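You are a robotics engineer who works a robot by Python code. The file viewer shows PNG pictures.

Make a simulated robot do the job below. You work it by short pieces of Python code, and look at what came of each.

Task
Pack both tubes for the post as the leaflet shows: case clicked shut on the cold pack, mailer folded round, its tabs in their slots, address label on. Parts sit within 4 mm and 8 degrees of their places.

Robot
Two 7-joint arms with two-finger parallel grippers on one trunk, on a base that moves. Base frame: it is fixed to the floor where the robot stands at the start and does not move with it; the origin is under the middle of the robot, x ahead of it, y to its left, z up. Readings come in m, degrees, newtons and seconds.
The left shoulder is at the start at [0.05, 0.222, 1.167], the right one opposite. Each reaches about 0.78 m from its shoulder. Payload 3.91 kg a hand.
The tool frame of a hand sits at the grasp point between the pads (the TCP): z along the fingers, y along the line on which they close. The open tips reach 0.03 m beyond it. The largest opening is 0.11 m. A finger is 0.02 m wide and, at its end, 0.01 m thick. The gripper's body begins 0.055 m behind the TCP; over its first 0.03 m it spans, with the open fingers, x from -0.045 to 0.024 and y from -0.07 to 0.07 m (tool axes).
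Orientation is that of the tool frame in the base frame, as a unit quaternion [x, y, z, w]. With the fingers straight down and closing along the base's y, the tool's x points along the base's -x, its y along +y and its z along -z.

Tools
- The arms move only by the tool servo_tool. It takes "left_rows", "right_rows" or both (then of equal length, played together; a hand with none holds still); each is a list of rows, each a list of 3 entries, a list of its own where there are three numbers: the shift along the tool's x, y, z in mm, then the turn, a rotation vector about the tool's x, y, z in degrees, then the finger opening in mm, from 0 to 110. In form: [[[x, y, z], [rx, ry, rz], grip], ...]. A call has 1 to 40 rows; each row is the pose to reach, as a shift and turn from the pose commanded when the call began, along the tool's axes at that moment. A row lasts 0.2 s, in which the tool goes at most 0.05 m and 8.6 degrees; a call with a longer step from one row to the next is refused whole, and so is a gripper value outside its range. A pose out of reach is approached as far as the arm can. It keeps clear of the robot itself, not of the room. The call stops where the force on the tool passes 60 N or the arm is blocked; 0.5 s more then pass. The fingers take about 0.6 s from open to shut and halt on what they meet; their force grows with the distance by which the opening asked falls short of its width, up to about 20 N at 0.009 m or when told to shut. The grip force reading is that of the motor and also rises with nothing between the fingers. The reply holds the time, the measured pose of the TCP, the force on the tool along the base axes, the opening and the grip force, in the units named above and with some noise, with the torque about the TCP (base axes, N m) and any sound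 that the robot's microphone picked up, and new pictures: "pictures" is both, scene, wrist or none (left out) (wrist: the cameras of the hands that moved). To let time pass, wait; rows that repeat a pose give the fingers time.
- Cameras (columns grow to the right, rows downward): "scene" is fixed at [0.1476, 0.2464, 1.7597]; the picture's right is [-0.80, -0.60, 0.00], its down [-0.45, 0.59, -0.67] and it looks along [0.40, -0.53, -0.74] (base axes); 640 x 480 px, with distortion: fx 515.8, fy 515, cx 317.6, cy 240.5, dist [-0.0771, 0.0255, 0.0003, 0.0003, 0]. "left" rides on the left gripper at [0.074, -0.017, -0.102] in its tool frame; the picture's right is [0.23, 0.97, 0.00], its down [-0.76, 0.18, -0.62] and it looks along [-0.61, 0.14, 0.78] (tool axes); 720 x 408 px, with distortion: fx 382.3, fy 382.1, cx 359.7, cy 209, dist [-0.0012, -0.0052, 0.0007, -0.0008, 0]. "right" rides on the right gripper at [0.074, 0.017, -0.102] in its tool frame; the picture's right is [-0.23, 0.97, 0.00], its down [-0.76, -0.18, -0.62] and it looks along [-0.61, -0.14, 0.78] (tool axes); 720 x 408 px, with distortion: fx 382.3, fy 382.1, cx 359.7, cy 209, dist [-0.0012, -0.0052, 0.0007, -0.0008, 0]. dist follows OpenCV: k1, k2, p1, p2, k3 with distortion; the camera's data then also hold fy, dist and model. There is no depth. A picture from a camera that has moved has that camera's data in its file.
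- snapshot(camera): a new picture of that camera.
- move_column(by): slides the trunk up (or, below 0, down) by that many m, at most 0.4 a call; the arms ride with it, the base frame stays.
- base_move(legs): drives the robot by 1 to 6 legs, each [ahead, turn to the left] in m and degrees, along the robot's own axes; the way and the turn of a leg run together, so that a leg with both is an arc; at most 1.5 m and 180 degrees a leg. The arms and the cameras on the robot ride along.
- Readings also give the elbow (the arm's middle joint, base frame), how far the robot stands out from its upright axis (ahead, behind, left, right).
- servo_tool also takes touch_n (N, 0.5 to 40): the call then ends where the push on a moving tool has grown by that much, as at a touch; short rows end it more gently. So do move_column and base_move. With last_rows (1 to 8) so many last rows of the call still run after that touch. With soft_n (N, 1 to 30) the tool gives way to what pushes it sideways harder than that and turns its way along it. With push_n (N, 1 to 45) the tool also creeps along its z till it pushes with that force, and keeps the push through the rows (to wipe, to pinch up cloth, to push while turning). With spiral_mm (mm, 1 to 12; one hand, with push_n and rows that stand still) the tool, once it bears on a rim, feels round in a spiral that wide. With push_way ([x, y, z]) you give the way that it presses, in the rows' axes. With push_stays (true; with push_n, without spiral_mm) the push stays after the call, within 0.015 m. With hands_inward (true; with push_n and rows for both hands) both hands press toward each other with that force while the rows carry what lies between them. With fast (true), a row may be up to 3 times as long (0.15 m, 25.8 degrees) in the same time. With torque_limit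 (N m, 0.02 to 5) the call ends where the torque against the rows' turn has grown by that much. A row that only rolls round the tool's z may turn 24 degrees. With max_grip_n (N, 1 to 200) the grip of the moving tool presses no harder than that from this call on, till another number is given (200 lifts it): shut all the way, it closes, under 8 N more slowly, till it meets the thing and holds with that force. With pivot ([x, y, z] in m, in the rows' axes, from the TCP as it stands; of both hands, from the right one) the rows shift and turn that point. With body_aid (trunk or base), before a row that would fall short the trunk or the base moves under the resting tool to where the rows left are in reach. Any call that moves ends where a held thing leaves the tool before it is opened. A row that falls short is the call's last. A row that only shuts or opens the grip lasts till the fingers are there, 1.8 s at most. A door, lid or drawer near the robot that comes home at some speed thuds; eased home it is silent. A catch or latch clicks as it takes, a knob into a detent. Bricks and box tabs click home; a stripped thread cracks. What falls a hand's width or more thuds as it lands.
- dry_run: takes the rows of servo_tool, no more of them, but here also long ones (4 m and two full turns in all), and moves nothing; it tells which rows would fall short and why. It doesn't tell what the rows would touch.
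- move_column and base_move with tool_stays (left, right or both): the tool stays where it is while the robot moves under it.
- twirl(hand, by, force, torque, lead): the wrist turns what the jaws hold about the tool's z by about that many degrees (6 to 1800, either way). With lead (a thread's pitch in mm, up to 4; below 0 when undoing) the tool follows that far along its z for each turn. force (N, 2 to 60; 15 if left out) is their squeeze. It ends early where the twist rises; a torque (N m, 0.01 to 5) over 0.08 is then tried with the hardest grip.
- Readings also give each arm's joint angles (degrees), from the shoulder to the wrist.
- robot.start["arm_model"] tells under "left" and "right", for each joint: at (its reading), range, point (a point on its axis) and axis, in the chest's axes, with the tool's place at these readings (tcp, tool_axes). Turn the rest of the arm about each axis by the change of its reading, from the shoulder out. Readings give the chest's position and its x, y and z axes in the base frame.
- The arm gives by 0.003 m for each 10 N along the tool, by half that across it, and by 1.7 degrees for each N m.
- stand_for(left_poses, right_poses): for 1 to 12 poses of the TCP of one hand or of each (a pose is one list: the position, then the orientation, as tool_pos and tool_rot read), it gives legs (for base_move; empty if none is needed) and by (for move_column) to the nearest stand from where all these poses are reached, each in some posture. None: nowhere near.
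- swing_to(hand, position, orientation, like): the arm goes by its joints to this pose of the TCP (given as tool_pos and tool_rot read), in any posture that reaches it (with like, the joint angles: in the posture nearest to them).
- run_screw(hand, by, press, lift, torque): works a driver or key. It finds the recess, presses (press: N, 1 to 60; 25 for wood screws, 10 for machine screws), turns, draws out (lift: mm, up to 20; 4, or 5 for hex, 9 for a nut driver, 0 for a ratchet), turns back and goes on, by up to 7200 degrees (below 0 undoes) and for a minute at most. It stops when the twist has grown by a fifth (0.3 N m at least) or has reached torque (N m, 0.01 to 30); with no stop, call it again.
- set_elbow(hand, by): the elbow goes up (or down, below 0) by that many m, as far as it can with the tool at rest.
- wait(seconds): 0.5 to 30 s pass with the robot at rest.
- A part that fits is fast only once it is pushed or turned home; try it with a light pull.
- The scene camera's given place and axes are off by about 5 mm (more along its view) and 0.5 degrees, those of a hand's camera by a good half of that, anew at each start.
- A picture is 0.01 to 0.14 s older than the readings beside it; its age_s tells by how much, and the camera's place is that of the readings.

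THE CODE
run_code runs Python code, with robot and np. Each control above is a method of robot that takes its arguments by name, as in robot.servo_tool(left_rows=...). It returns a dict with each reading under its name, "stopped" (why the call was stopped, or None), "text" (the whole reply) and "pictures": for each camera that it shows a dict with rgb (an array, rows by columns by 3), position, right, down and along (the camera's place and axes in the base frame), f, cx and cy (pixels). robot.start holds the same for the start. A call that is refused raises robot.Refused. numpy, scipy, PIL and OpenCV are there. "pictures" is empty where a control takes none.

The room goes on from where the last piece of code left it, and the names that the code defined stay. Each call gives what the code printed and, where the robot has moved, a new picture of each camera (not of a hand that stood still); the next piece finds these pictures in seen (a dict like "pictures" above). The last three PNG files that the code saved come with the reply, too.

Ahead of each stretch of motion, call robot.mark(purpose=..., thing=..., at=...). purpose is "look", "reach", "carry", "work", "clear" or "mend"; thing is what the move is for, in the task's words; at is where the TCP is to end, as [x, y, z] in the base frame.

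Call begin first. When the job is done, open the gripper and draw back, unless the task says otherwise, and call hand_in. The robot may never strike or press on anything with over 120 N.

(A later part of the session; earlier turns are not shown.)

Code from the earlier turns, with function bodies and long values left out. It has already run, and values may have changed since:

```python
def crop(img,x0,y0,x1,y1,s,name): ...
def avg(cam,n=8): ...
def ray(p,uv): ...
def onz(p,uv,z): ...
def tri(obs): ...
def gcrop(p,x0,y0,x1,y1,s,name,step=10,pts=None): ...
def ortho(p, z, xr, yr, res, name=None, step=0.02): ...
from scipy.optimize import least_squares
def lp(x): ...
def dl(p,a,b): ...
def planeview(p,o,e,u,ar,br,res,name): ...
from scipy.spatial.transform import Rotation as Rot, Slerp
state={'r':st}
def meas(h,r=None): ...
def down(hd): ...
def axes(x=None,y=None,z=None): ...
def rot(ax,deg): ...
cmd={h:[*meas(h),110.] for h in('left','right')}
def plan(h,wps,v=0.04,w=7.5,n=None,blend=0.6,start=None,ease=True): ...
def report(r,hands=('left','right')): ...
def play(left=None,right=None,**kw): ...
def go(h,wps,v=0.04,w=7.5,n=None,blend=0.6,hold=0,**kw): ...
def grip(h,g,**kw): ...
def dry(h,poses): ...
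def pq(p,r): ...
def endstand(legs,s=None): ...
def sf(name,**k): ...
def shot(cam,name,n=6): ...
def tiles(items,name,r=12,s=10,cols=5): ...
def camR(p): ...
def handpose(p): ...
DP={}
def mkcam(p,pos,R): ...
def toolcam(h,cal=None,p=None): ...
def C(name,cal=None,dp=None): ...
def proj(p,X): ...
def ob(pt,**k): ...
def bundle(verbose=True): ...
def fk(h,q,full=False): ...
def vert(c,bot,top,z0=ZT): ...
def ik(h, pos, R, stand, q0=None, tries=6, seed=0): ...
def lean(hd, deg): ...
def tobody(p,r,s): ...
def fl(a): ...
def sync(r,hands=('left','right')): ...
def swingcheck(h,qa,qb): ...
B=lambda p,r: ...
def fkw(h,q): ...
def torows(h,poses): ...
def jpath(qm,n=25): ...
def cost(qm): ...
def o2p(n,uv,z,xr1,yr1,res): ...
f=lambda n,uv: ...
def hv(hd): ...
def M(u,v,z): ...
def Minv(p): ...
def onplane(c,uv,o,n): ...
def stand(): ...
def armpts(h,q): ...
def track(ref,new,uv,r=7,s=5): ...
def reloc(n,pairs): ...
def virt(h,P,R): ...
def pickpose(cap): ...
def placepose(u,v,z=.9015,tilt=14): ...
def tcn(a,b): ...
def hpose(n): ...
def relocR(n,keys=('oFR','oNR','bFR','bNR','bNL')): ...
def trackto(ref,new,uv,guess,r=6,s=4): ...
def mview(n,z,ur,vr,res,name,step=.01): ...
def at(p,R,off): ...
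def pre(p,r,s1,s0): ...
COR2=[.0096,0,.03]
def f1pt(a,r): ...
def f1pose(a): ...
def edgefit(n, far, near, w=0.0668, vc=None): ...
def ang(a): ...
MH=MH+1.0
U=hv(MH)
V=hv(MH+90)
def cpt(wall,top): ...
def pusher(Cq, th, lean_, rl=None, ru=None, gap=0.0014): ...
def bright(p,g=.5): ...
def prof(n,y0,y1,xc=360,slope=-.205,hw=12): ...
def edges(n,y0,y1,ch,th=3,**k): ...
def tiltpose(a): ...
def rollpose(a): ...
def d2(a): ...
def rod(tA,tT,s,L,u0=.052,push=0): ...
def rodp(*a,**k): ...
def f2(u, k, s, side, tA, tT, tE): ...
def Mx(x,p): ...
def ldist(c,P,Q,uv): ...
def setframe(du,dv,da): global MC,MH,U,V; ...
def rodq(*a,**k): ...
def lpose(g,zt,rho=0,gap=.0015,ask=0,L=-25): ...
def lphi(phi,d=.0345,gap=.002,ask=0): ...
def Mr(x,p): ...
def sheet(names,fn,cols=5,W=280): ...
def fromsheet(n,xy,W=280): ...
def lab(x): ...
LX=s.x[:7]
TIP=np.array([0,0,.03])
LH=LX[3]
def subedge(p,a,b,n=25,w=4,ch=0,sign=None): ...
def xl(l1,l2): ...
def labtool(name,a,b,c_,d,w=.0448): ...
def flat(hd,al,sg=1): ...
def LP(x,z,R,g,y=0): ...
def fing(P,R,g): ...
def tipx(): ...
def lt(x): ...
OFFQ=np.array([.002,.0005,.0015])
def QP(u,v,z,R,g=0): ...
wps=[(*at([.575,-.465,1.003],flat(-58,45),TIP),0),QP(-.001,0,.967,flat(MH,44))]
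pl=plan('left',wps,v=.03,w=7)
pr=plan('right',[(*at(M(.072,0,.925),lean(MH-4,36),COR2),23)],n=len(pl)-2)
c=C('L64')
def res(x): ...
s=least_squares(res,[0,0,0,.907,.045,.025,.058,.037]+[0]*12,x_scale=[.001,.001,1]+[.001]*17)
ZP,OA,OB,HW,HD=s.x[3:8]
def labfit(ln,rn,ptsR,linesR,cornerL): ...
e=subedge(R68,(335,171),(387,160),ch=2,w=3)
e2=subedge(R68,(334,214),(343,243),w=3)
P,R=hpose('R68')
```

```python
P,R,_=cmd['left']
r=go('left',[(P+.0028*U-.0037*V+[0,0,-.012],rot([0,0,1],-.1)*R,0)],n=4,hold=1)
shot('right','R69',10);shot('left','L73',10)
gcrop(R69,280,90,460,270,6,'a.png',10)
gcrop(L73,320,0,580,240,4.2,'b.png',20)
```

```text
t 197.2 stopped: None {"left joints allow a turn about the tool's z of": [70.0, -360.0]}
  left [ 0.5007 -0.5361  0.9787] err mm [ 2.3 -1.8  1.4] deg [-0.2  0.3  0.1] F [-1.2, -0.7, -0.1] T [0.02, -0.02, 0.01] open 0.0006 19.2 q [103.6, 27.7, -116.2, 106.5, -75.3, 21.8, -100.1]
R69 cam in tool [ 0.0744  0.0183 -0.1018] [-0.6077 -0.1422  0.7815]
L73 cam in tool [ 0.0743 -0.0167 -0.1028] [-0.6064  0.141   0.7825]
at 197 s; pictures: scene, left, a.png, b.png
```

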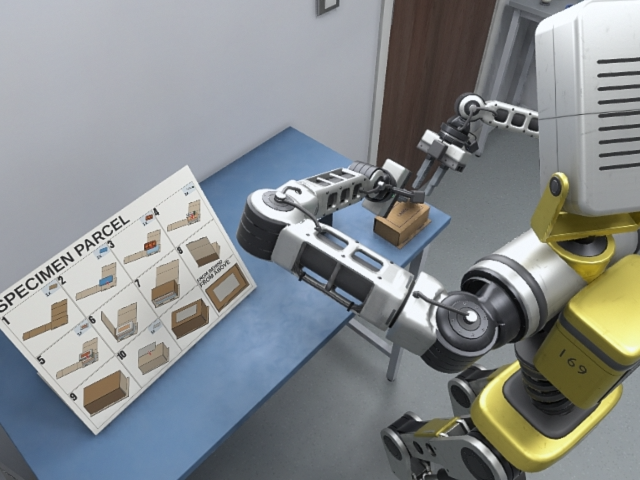

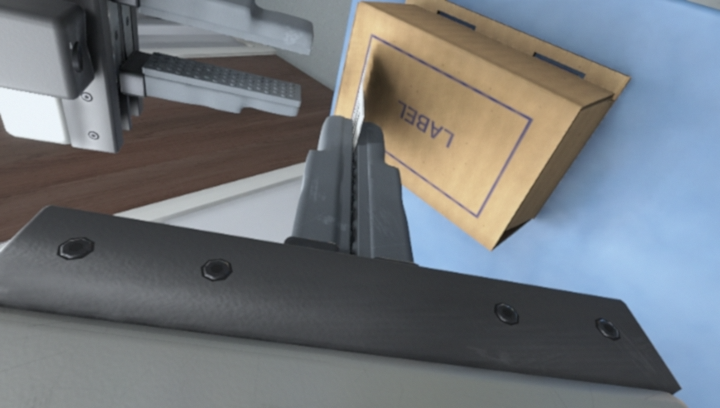

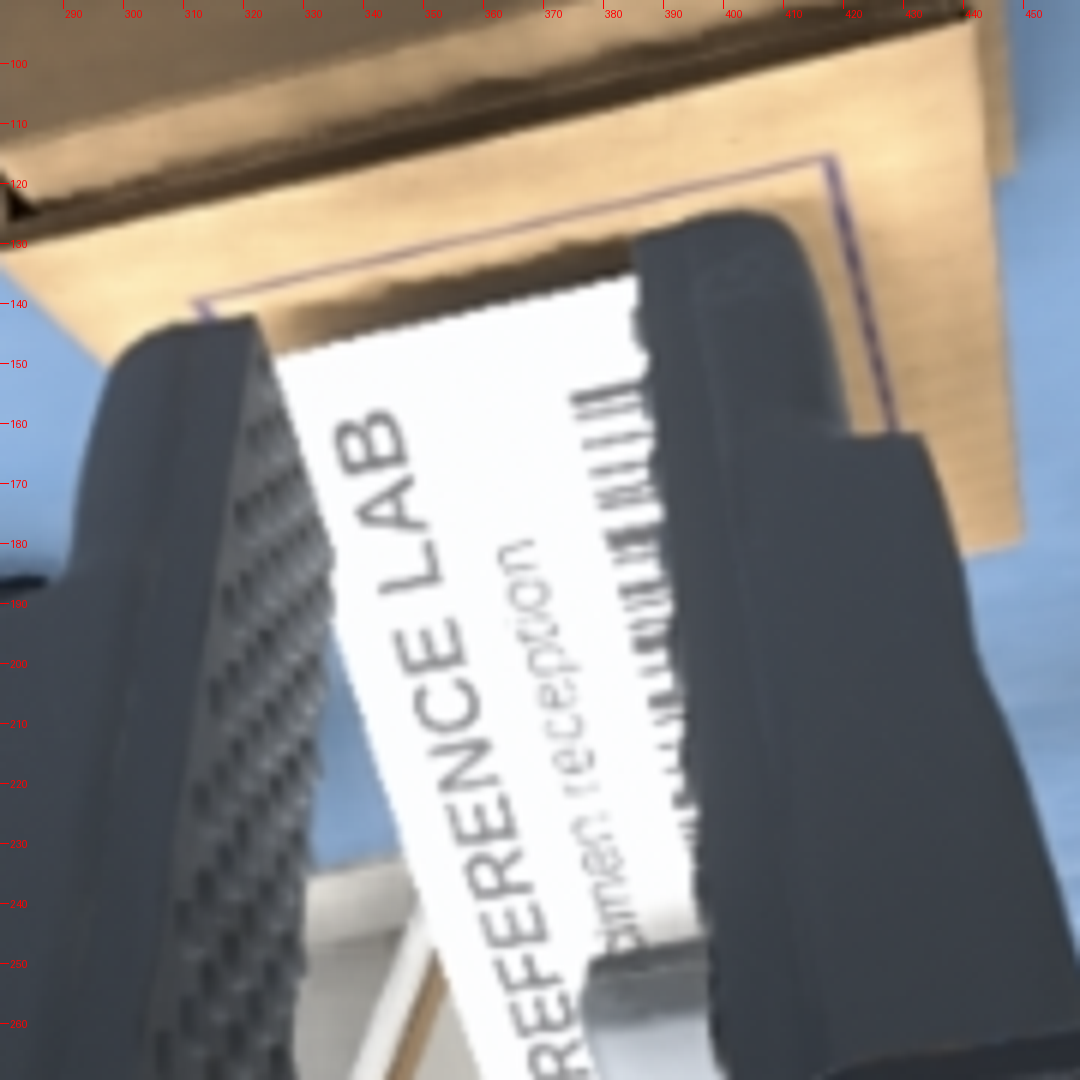

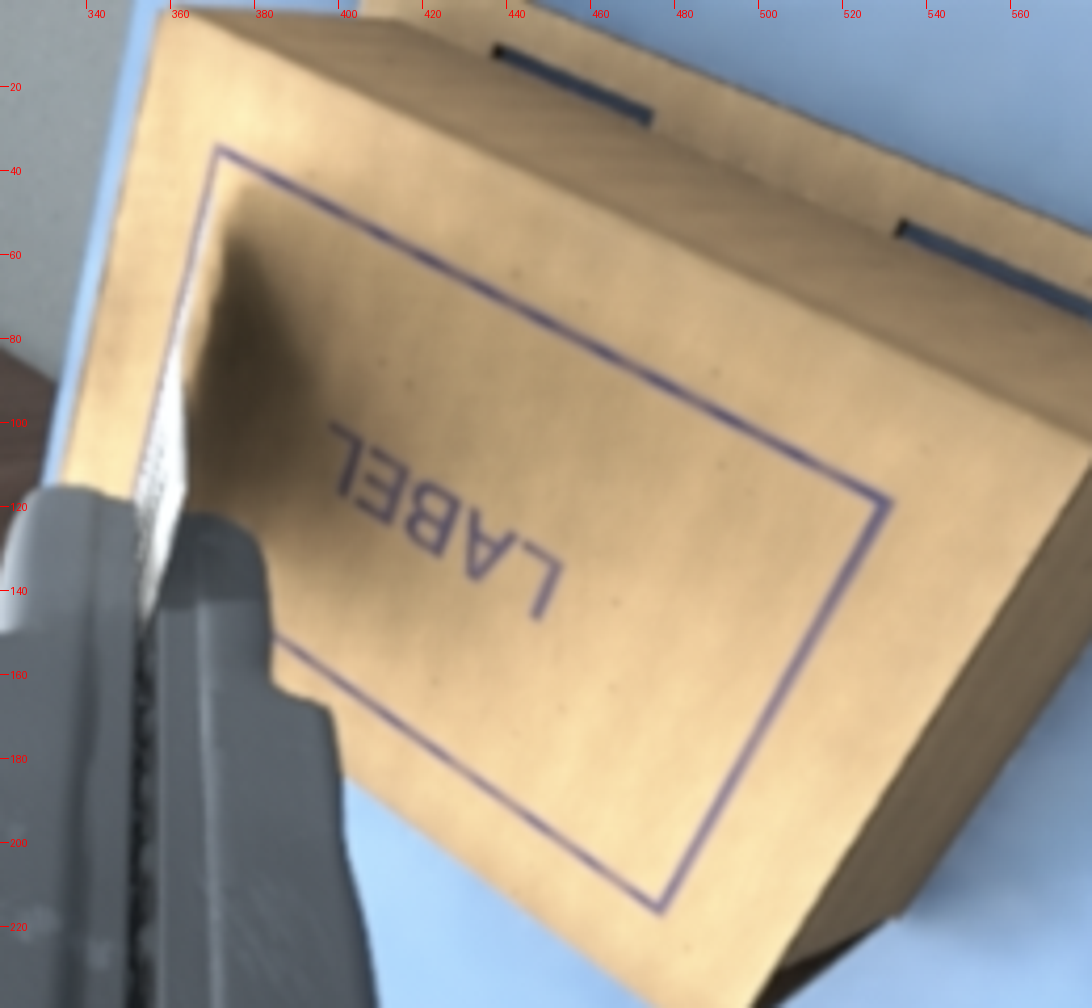

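```python
f=lambda u,v:M(u,v,ZP)
reloc('L73',[(f(OA,-OB),(371.5,35)),(f(-OA,-OB),(531,119)),(f(-OA,OB),(476.5,216)),(f(HW,-HD),(358.5,1.5))])
reloc('R69',[(f(OA,OB),(312.3,139.5)),(f(OA,-OB),(418,115.5)),(f(HW,HD),(277,131)),(f(HW,-HD),(441.5,92)),(f(-HW,-HD),(449.5,180))])
e=subedge(R69,(327,148.5),(384,135.3),ch=2,w=3);e2=subedge(R69,(336,197),(347,232),w=3)
xx=labfit('L73','R69',[(.008,-.0022,(374.3,154.8)),(.0192,.004,(368,179.5)),(.0215,.012,(353,186)),(.006,.012,(345,157.5))],
  [((0,0),(0,.01),e[0]+k*e[1]) for k in(-25,25)]+[((0,.0225),(.02,.0225),e2[0]+k*e2[1]) for k in(-15,15)]+[((0,.0225),(.02,.0225),(353,248))],(369,44))
print('raw tip',Minv(meas('left')[0]+meas('left')[1].apply(TIP)),'cmd tip',Minv(cmd['left'][0]+cmd['left'][1].apply(TIP)))
def elast(t0,al,L=.0593):
    s_=np.linspace(0,1,200);th=np.radians(t0+(al-t0)*s_**2);return L*np.cos(th).mean(),L*np.sin(th).mean()
for t0,al in[(51,44),(44,44),(35,43),(25,42),(15,41),(6,40)]:print(t0,al,np.round(elast(t0,al),4))
```

```text
reloc L73 [-0.3 -0.5  0.1 -0.9  1.1  0.1] 0.8
reloc R69 [ 0.3  0.1  0.3  1.9 -4.1  1.4] 2.1
far edge mid, yaw, pitch, roll [ 0.0406  0.0006  0.9137  1.9516 47.9695 -2.027 ] [ 0.2  0.1 -0.2 -1.   0.7  0.2 -0.5 -0.3 -0.1  0.2  0.4  0.2 -0.1  0.4
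 -0.5 -0.1]
in tool [[0.0219, 0.0038, 0.0902], [-0.0231, 0.0047, 0.0896], [0.0001, -0.0001, 0.032]] tip [0.0002 0.0003 0.9581]
raw tip [-0.      0.0006  0.958 ] cmd tip [-0.0017 -0.0018  0.9565]
51 44 [0.0391 0.0445]
44 44 [0.0427 0.0412]
35 43 [0.0469 0.0362]
25 42 [0.0508 0.0301]
15 41 [0.0538 0.0236]
6 40 [0.0557 0.0174]
at 197 s; pictures: none, as the robot has not moved
```

```python
OFFQ=-(.0019*U+.0024*V+np.array([0,0,.0016]))
wps=[QP(-.0004,0,ZP+.0444,flat(MH,44))]
for t0,al in[(44,44),(35,43),(25,42),(15,41),(8,40)]:
    d,h=elast(t0,al,.0599);wps.append(QP(.040-d,0,ZP+h,flat(MH,al)))
r=go('left',wps,v=.005,blend=.3,hold=1)
shot('right','R70',10);shot('left','L74',10)
gcrop(R70,280,90,460,270,6,'a.png',10)
gcrop(L74,270,0,530,240,4.2,'b.png',20)
```

```text
t 199.4 stopped: None {"left joints allow a turn about the tool's z of": [70.0, -360.0]}
  left [ 0.502  -0.5178  0.9467] err mm [ 2.  -1.1  0.8] deg [ 0.1  0.3 -0.1] F [0.0, 0.6, -0.2] T [0.03, 0.02, 0.0] open 0.0006 19.7 q [97.9, 31.7, -117.6, 107.9, -78.4, 16.1, -104.1]
R70 cam in tool [ 0.0745  0.0182 -0.1019] [-0.6077 -0.1422  0.7814]
L74 cam in tool [ 0.0736 -0.0188 -0.1034] [-0.6088  0.1425  0.7804]
at 199 s; pictures: scene, left, a.png, b.png
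```

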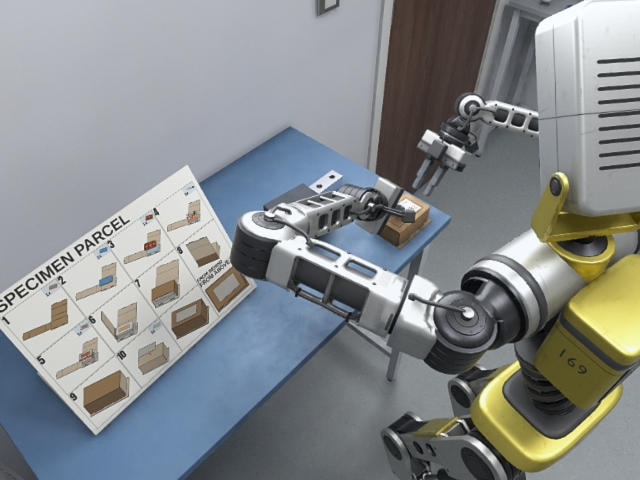

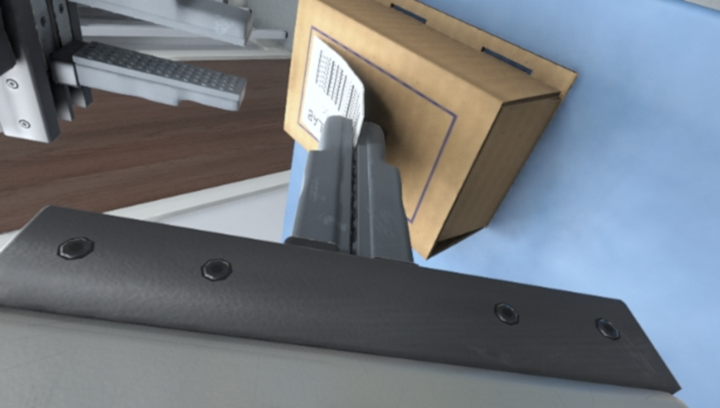

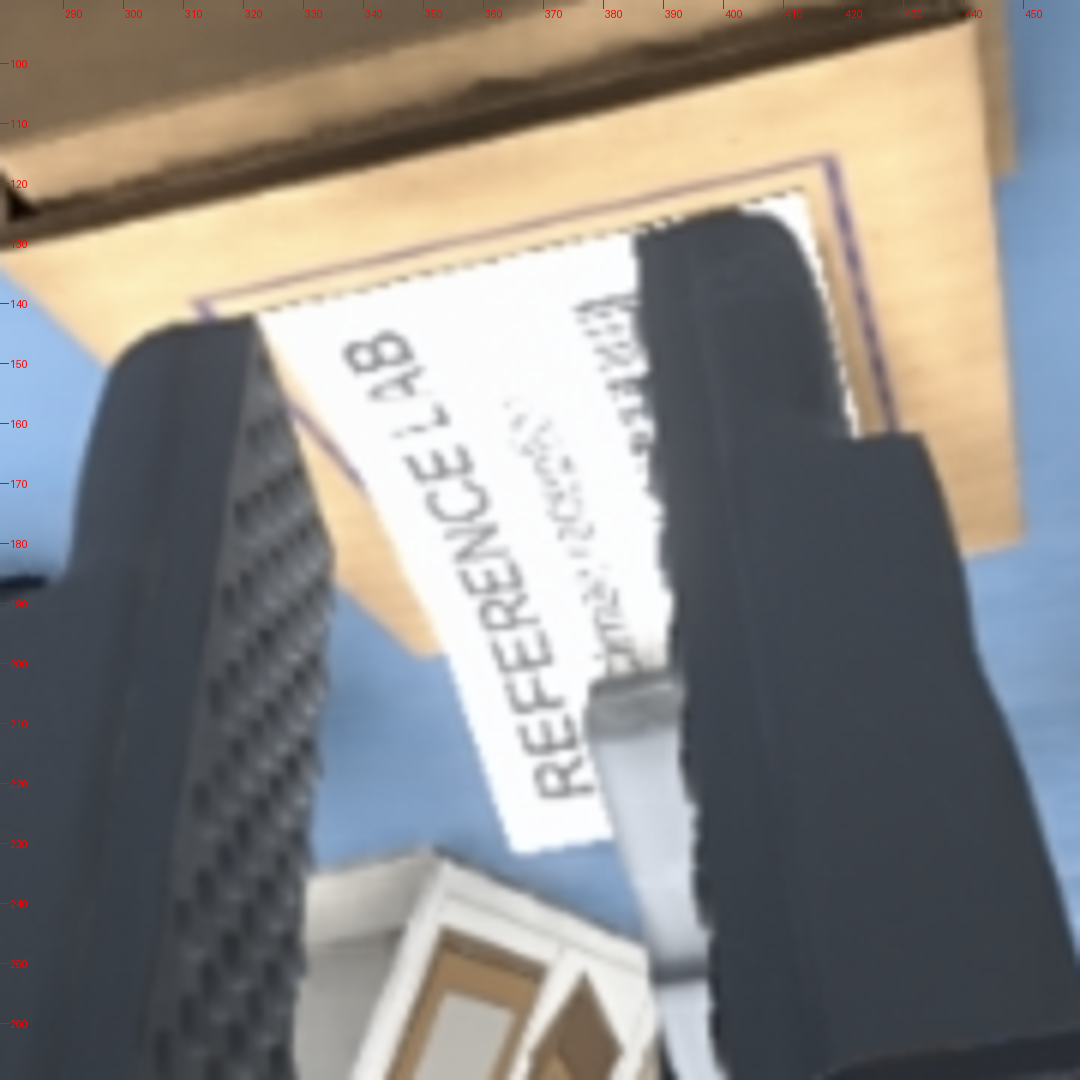

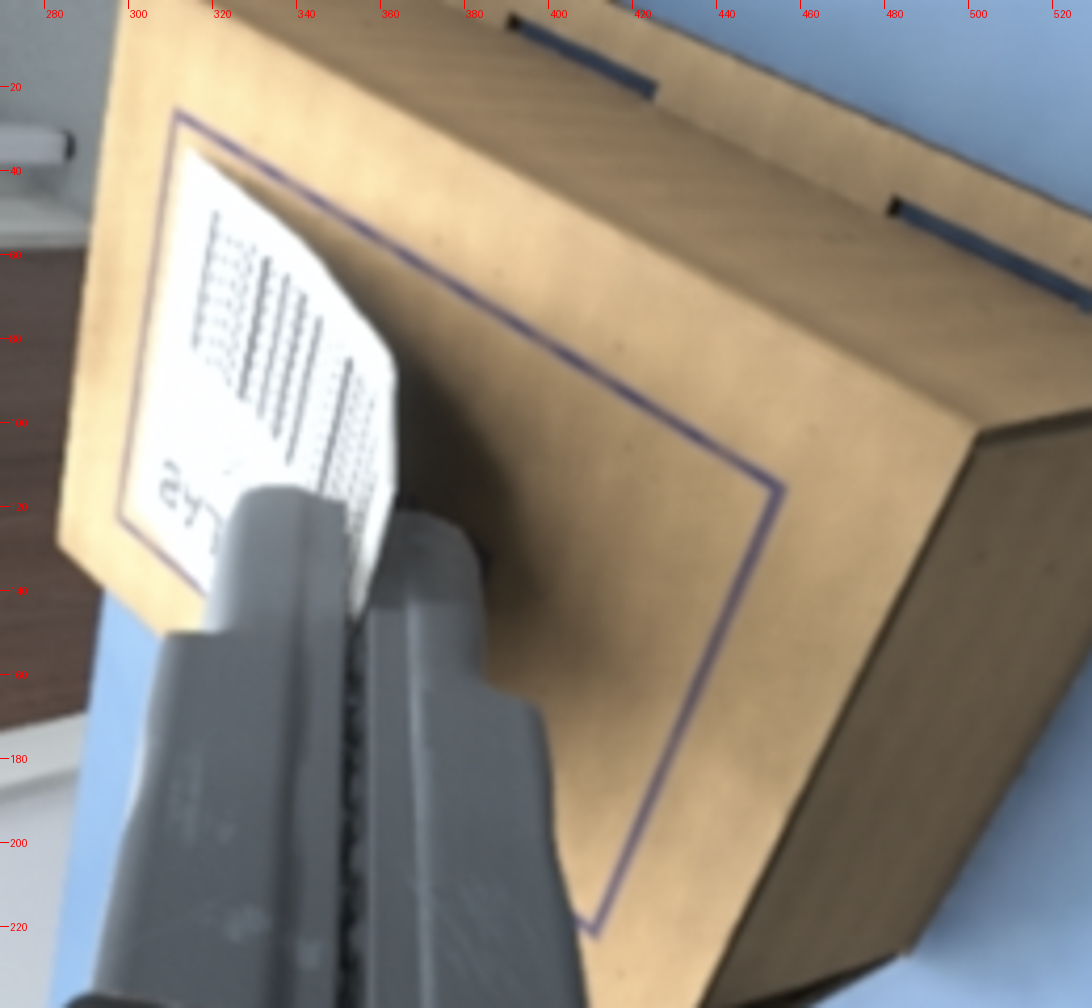

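```python
reloc('L74',[(f(OA,-OB),(311.5,26.3)),(f(-OA,-OB),(455.5,115.3)),(f(-OA,OB),(411,221.5)),(f(OA,OB),(297.8,123)),(f(-HW,-HD),(502,103))])
reloc('R70',[(f(OA,OB),(312.3,139.5)),(f(OA,-OB),(418,115.5)),(f(HW,HD),(277,131)),(f(HW,-HD),(441.5,92)),(f(-HW,-HD),(449.5,180))])
X,e=tri([(C('R70'),(413.2,121)),(C('L74'),(313.5,34.3))]);print(Minv(X),e)
X,e=tri([(C('R70'),(375,141.5)),(C('L74'),(315,83))]);print('barcode corner (32,-2.2)',Minv(X),e)
P,R=hpose('L74');print('tip',Minv(P+R.apply(TIP)))
print('near-left corner',Minv(onplane(C('R70'),(364.5,232),P,R.apply([0,1,0]))))
P,R=hpose('R70');print('right corner',Minv(P+R.apply(COR2)),'cmd',Minv(cmd['right'][0]+cmd['right'][1].apply(COR2)))
```

```text
reloc L74 [-1.  -1.4 -0.7 -2.2 -0.3 -4.4] 1.4
reloc R70 [ 0.3  0.1  0.3  1.9 -4.1  1.4] 2.1
[ 0.0414 -0.0225  0.9101] [array([ 0.3, -0.2]), array([-0.1,  0.4])]
barcode corner (32,-2.2) [ 0.0325 -0.0027  0.9115] [array([ 0.4, -0.3]), array([-0.2,  0.5])]
tip [-0.0155 -0.0008  0.9278]
near-left corner [[-0.031   0.0222  0.9407]]
right corner [ 0.0705 -0.0001  0.9252] cmd [0.0693 0.0002 0.925 ]
at 199 s; pictures: none, as the robot has not moved
```

```python
Rr=lean(MH,26)
wps=[(*at(M(.0335,0,.921),Rr,COR2),23),(*at(M(.033,0,ZP+.002),Rr,COR2),23,2.2),(*at(M(.033,0,ZP-.006),Rr,COR2),23,4)]
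robot.mark(purpose='work',thing='address label, press it on',at=fl(wps[-1][0]))
r=go('right',wps,v=.012,blend=.4,hold=3)
shot('right','R71');shot('left','L75')
gcrop(L75,250,0,510,240,4.2,'b.png',20)
P,R=meas('right');print(Minv(P+R.apply(COR2)))
```

```text
t 202.1 stopped: None {'left_mean force': [-0.87, -3.14, -2.36], 'right_mean force': [-0.8, 0.86, 9.41], "right joints allow a turn about the tool's z of": [40.0, -300.0]}
  right [ 0.4925 -0.5944  0.9397] err mm [-0.4  0.4  5.3] deg [ 0.5 -0.5 -0.4] F [-1.8, 0.1, 9.3] T [0.12, 0.13, -0.03] open 0.0228 0.8 q [66.9, 40.8, -68.3, 98.3, -87.0, 80.0, 131.7]
R71 cam in tool [ 0.0749  0.0187 -0.1029] [-0.6068 -0.1399  0.7823]
L75 cam in tool [ 0.0734 -0.0191 -0.1038] [-0.6062  0.1401  0.7829]
[ 0.0323 -0.0002  0.9086]
at 202 s; pictures: scene, right, b.png
```

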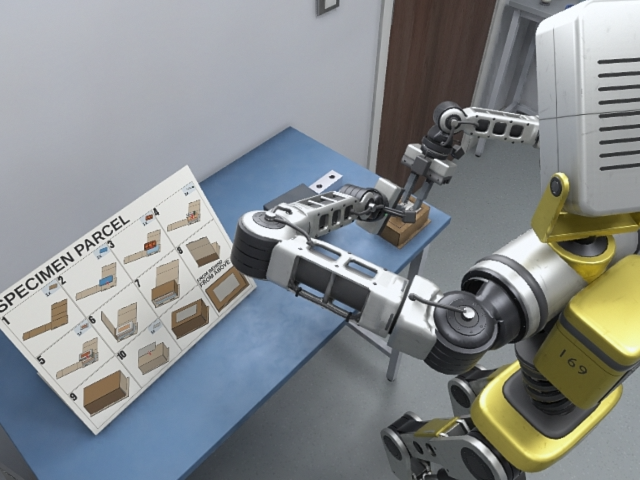

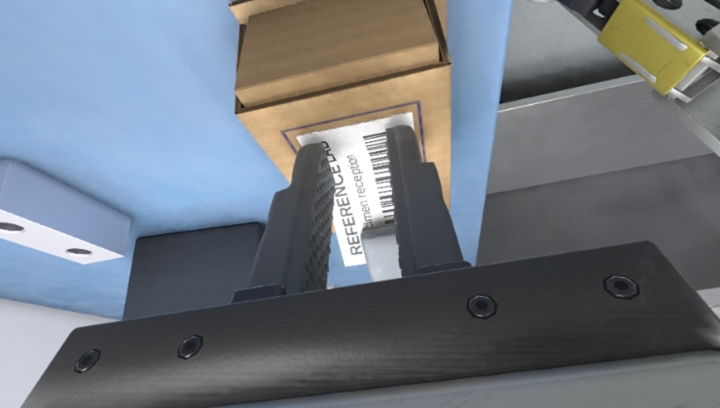

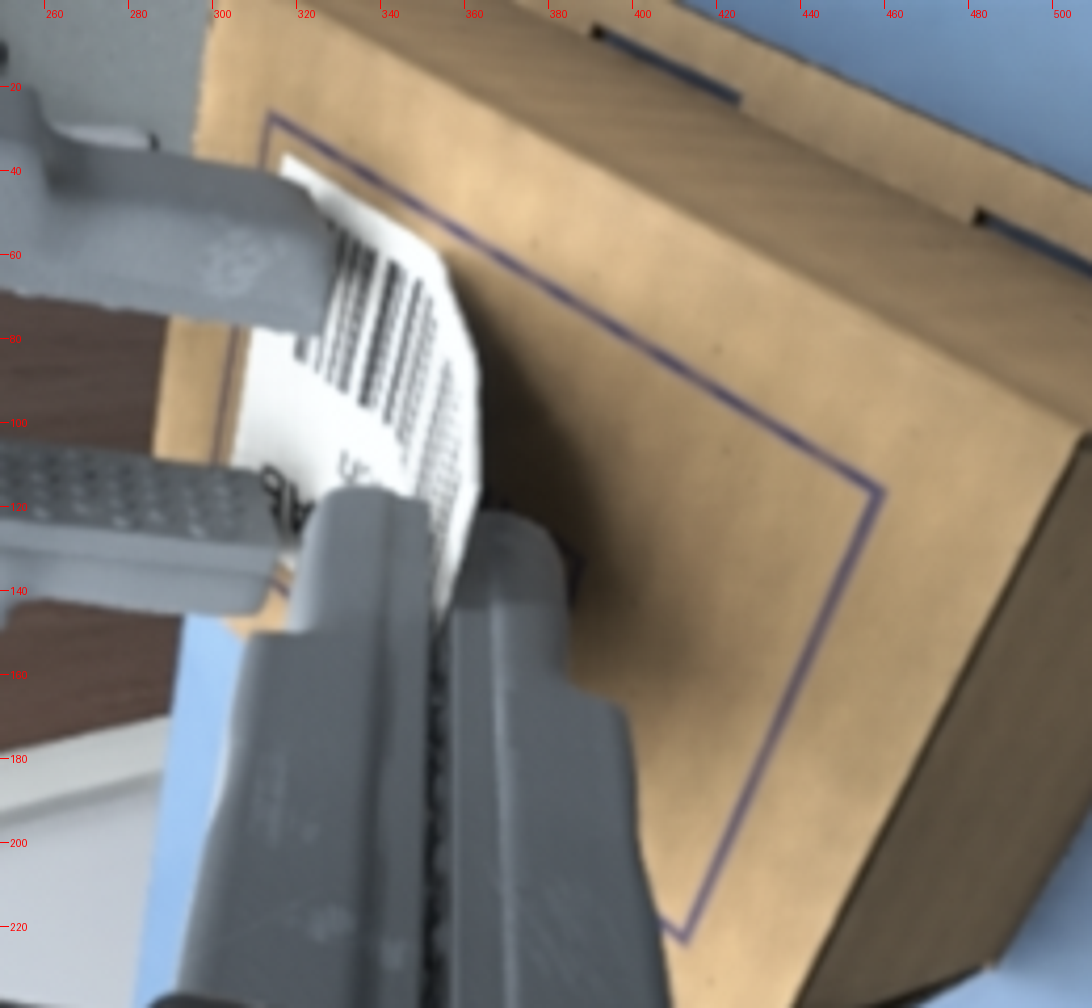

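```python
P,R,_=cmd['left']
robot.mark(purpose='clear',thing='address label',at=fl(P-.05*U+[0,0,.006]))
r=play(left=[(P+[0,0,.0005],R,14)])
r=go('left',[(P-.032*U+[0,0,.001],None,14),(P-.048*U+[0,0,.008],None,14)],v=.006,touch_n=5)
shot('right','R72');shot('left','L76')
gcrop(L76,200,0,460,240,4.2,'b.png',20)
gcrop(R72,270,90,450,270,6,'a.png',10)
```

```text
t 203.0 stopped: None {"left joints allow a turn about the tool's z of": [70.0, -360.0]}
  left [ 0.5021 -0.5167  0.9472] err mm [2.1 0.  0.8] deg [0.  0.3 0. ] F [0.5, -0.3, -0.7] T [0.03, -0.04, -0.02] open 0.0144 0.0 q [97.8, 31.8, -117.5, 107.8, -78.4, 16.2, -104.3]
t 206.3 stopped: None {"left joints allow a turn about the tool's z of": [60.0, -360.0]}
  left [ 0.5084 -0.4696  0.9532] err mm [ 2.5 -0.5 -0.7] deg [0.  0.3 0.1] F [0.0, 0.0, -0.5] T [-0.02, 0.01, -0.01] open 0.0144 0.0 q [97.5, 42.2, -115.8, 113.0, -73.0, 20.3, -114.2]
R72 cam in tool [ 0.0749  0.0188 -0.1028] [-0.6075 -0.1397  0.7819]
L76 cam in tool [ 0.0742 -0.0177 -0.1036] [-0.6059  0.1417  0.7829]
at 206 s; pictures: scene, left, b.png, a.png
```

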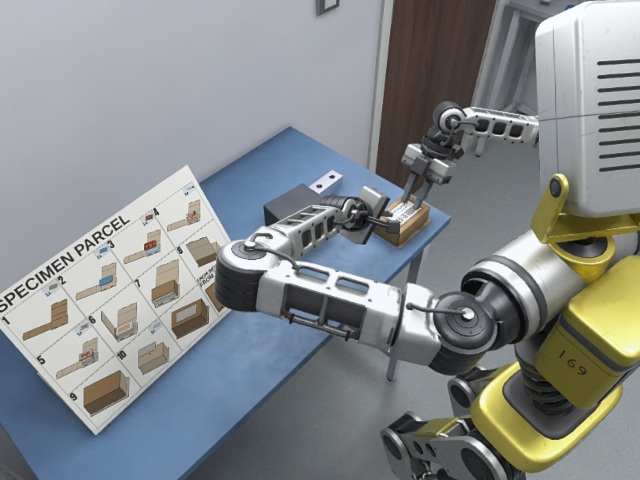

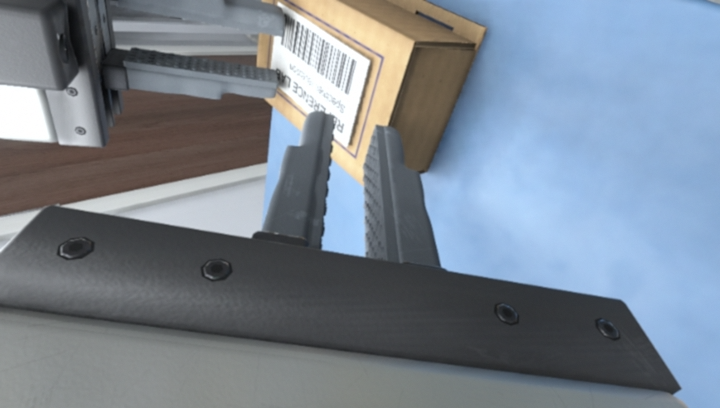

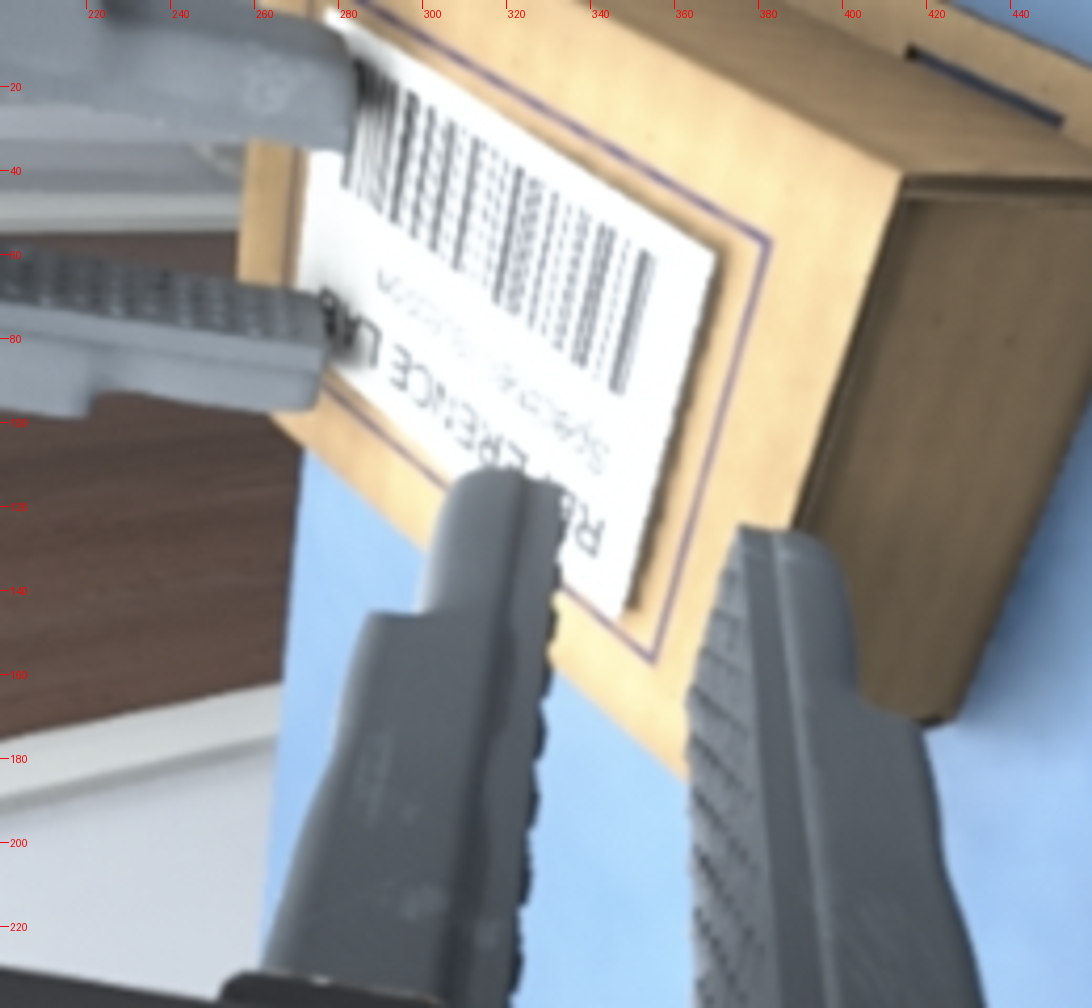

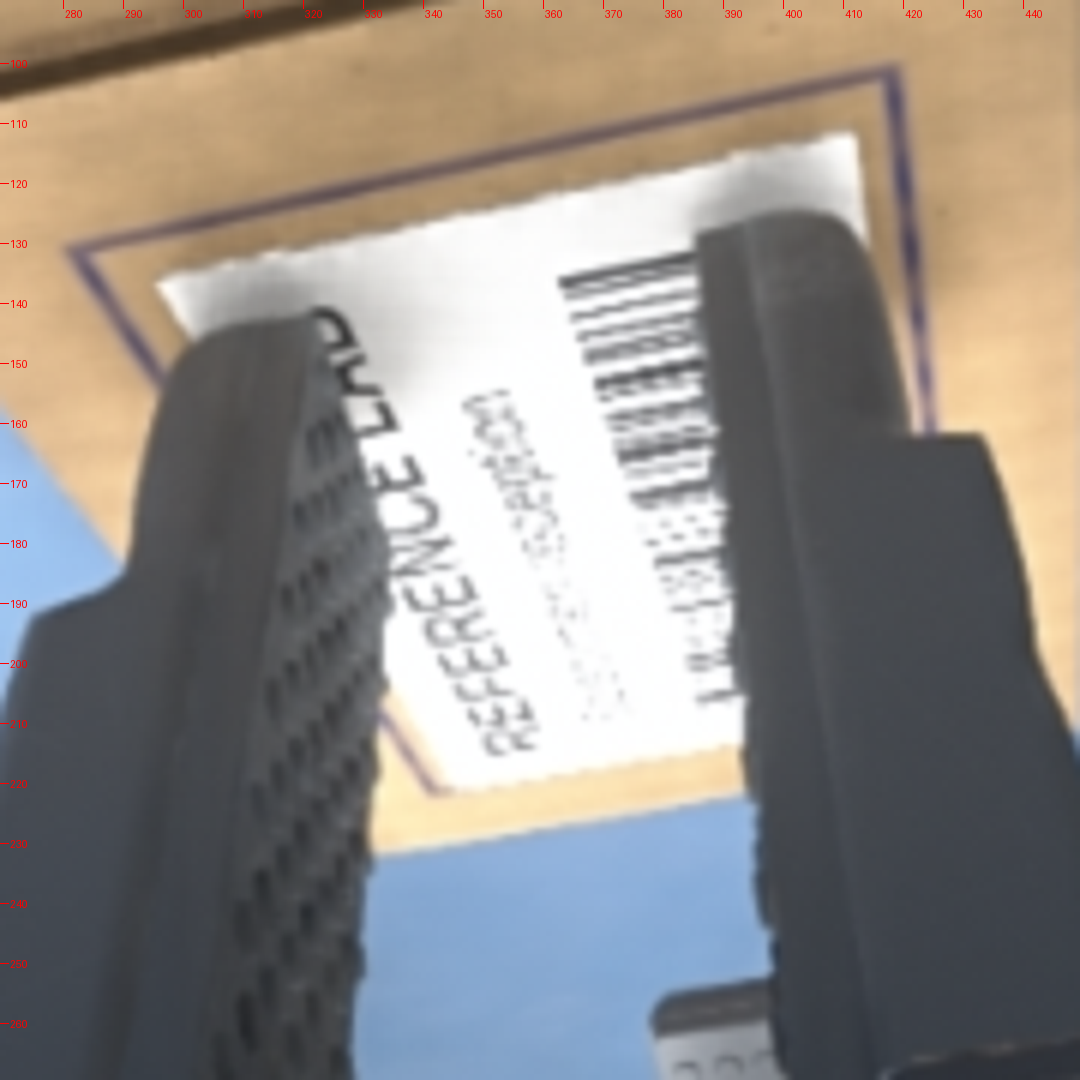

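```python
Lend=QP(-.125,-.04,ZP+.075,flat(MH,40),110)
print(proj(virt('left',*Lend[:2]),[f(OA,OB),f(OA,-OB),f(-OA,-OB),f(-OA,OB),M(.03,-.038,.862),M(-.03,-.038,.862)]).round(0).tolist(),ik('left',*Lend[:2],stand(),q0=state['r']['left_joint angles']))
pl=plan('left',[Lend],n=7)
rp=lambda u,h:(*at(M(u,0,ZP+h),Rr,COR2),23)
pr=[];u0=.033
for u in(.005,-.017,-.0335):
    pr+=[rp(u0,.002),rp(u0-.002,.007),rp((u0+u)/2,.009),rp(u,.007),rp(u,.002),rp(u,-.003),rp(u,-.007),rp(u,-.0075),rp(u,-.0075),rp(u,-.0075)];u0=u
robot.mark(purpose='work',thing='address label, press it on',at=fl(pr[-1][0]))
r=play(left=pl,right=pr)
shot('right','R73');shot('left','L77')
P,R=meas('right');print(Minv(P+R.apply(COR2)))
```

```text
[[273.0, 95.0], [280.0, 34.0], [352.0, 84.0], [337.0, 149.0], [342.0, 25.0], [392.0, 54.0]] (np.float64(0.0), array([ 105.,   59., -115.,  129.,  -74.,   27., -112.]))
t 212.3 stopped: None {'left_mean force': [0.23, -0.3, 0.46], 'right_mean force': [-0.08, -0.49, 13.57], "left joints allow a turn about the tool's z of": [60.0, -330.0], "right joints allow a turn about the tool's z of": [30.0, -310.0]}
  left [ 0.4758 -0.4044  1.0022] err mm [ 2.2 -0.8  0.2] deg [-0.1  0.1  0.1] F [-0.7, 0.7, -0.3] T [-0.05, 0.0, 0.0] open 0.1099 0.1 q [105.2, 58.6, -115.2, 128.0, -72.5, 27.3, -113.8]
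  right [ 0.5022 -0.5305  0.9389] err mm [ 1.2 -1.7  6. ] deg [ 0.5 -0.5 -0.4] F [-0.2, 0.7, 13.0] T [0.04, 0.05, 0.03] open 0.0229 0.1 q [67.9, 32.0, -70.5, 98.6, -91.1, 78.6, 140.7]
R73 cam in tool [ 0.0729  0.0193 -0.1027] [-0.6085 -0.1427  0.7806]
L77 cam in tool [ 0.0725 -0.0174 -0.103 ] [-0.6052  0.1402  0.7836]
[-0.0323  0.0017  0.9078]
at 212 s; pictures: scene, right, left
```

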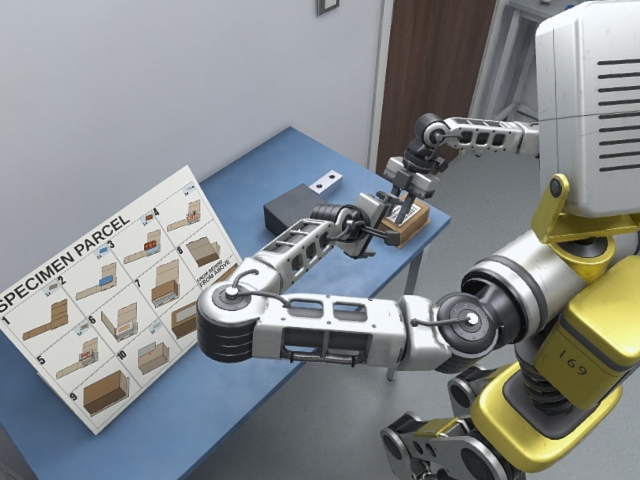

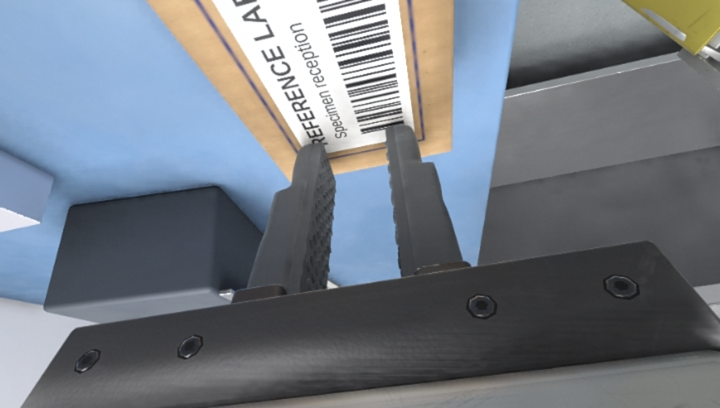

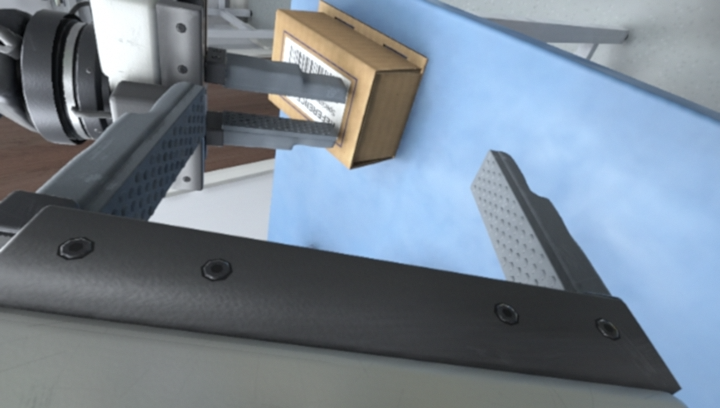

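```python
Rend=(*at(M(.135,-.015,.965),lean(MH-6,32),COR2),110)
print(proj(virt('right',*Rend[:2]),[f(OA,OB),f(OA,-OB),f(-OA,-OB),f(-OA,OB),M(.06,0,.862)]).round(0).tolist(),ik('right',*Rend[:2],stand(),q0=state['r']['right_joint angles']))
robot.mark(purpose='clear',thing='parcel',at=fl(Rend[0]))
p0=[rp(-.0335,.002),rp(-.033,.012)]
r=play(right=p0+plan('right',[(*at(M(-.005,0,ZP+.04),Rr,COR2),50),Rend],v=.03,start=p0[-1]))
shot('right','R74',12);shot('left','L78',12);shot('scene','S32',8)
gcrop(R74,250,0,490,170,5.5,'a.png',20)
gcrop(L78,250,0,450,180,6,'b.png',20)
```

```text
[[328.0, 142.0], [401.0, 123.0], [421.0, 176.0], [365.0, 189.0], [348.0, 60.0]] (np.float64(0.0), array([ 65.,  56., -57.,  97., -75.,  86., 123.]))
t 214.6 stopped: None {"right joints allow a turn about the tool's z of": [50.0, -290.0]}
  right [ 0.4631 -0.6974  0.995 ] err mm [-1.3 -0.1 -0.5] deg [ 0.3 -0.3 -0.1] F [-0.5, -0.6, 0.2] T [0.03, -0.01, 0.0] open 0.1101 0.1 q [66.5, 56.6, -58.8, 97.6, -74.2, 85.0, 123.0]
R74 cam in tool [ 0.0742  0.0179 -0.1029] [-0.606  -0.1439  0.7824]
L78 cam in tool [ 0.0732 -0.0175 -0.1039] [-0.6053  0.1417  0.7833]
at 215 s; pictures: scene, right, a.png, b.png
```

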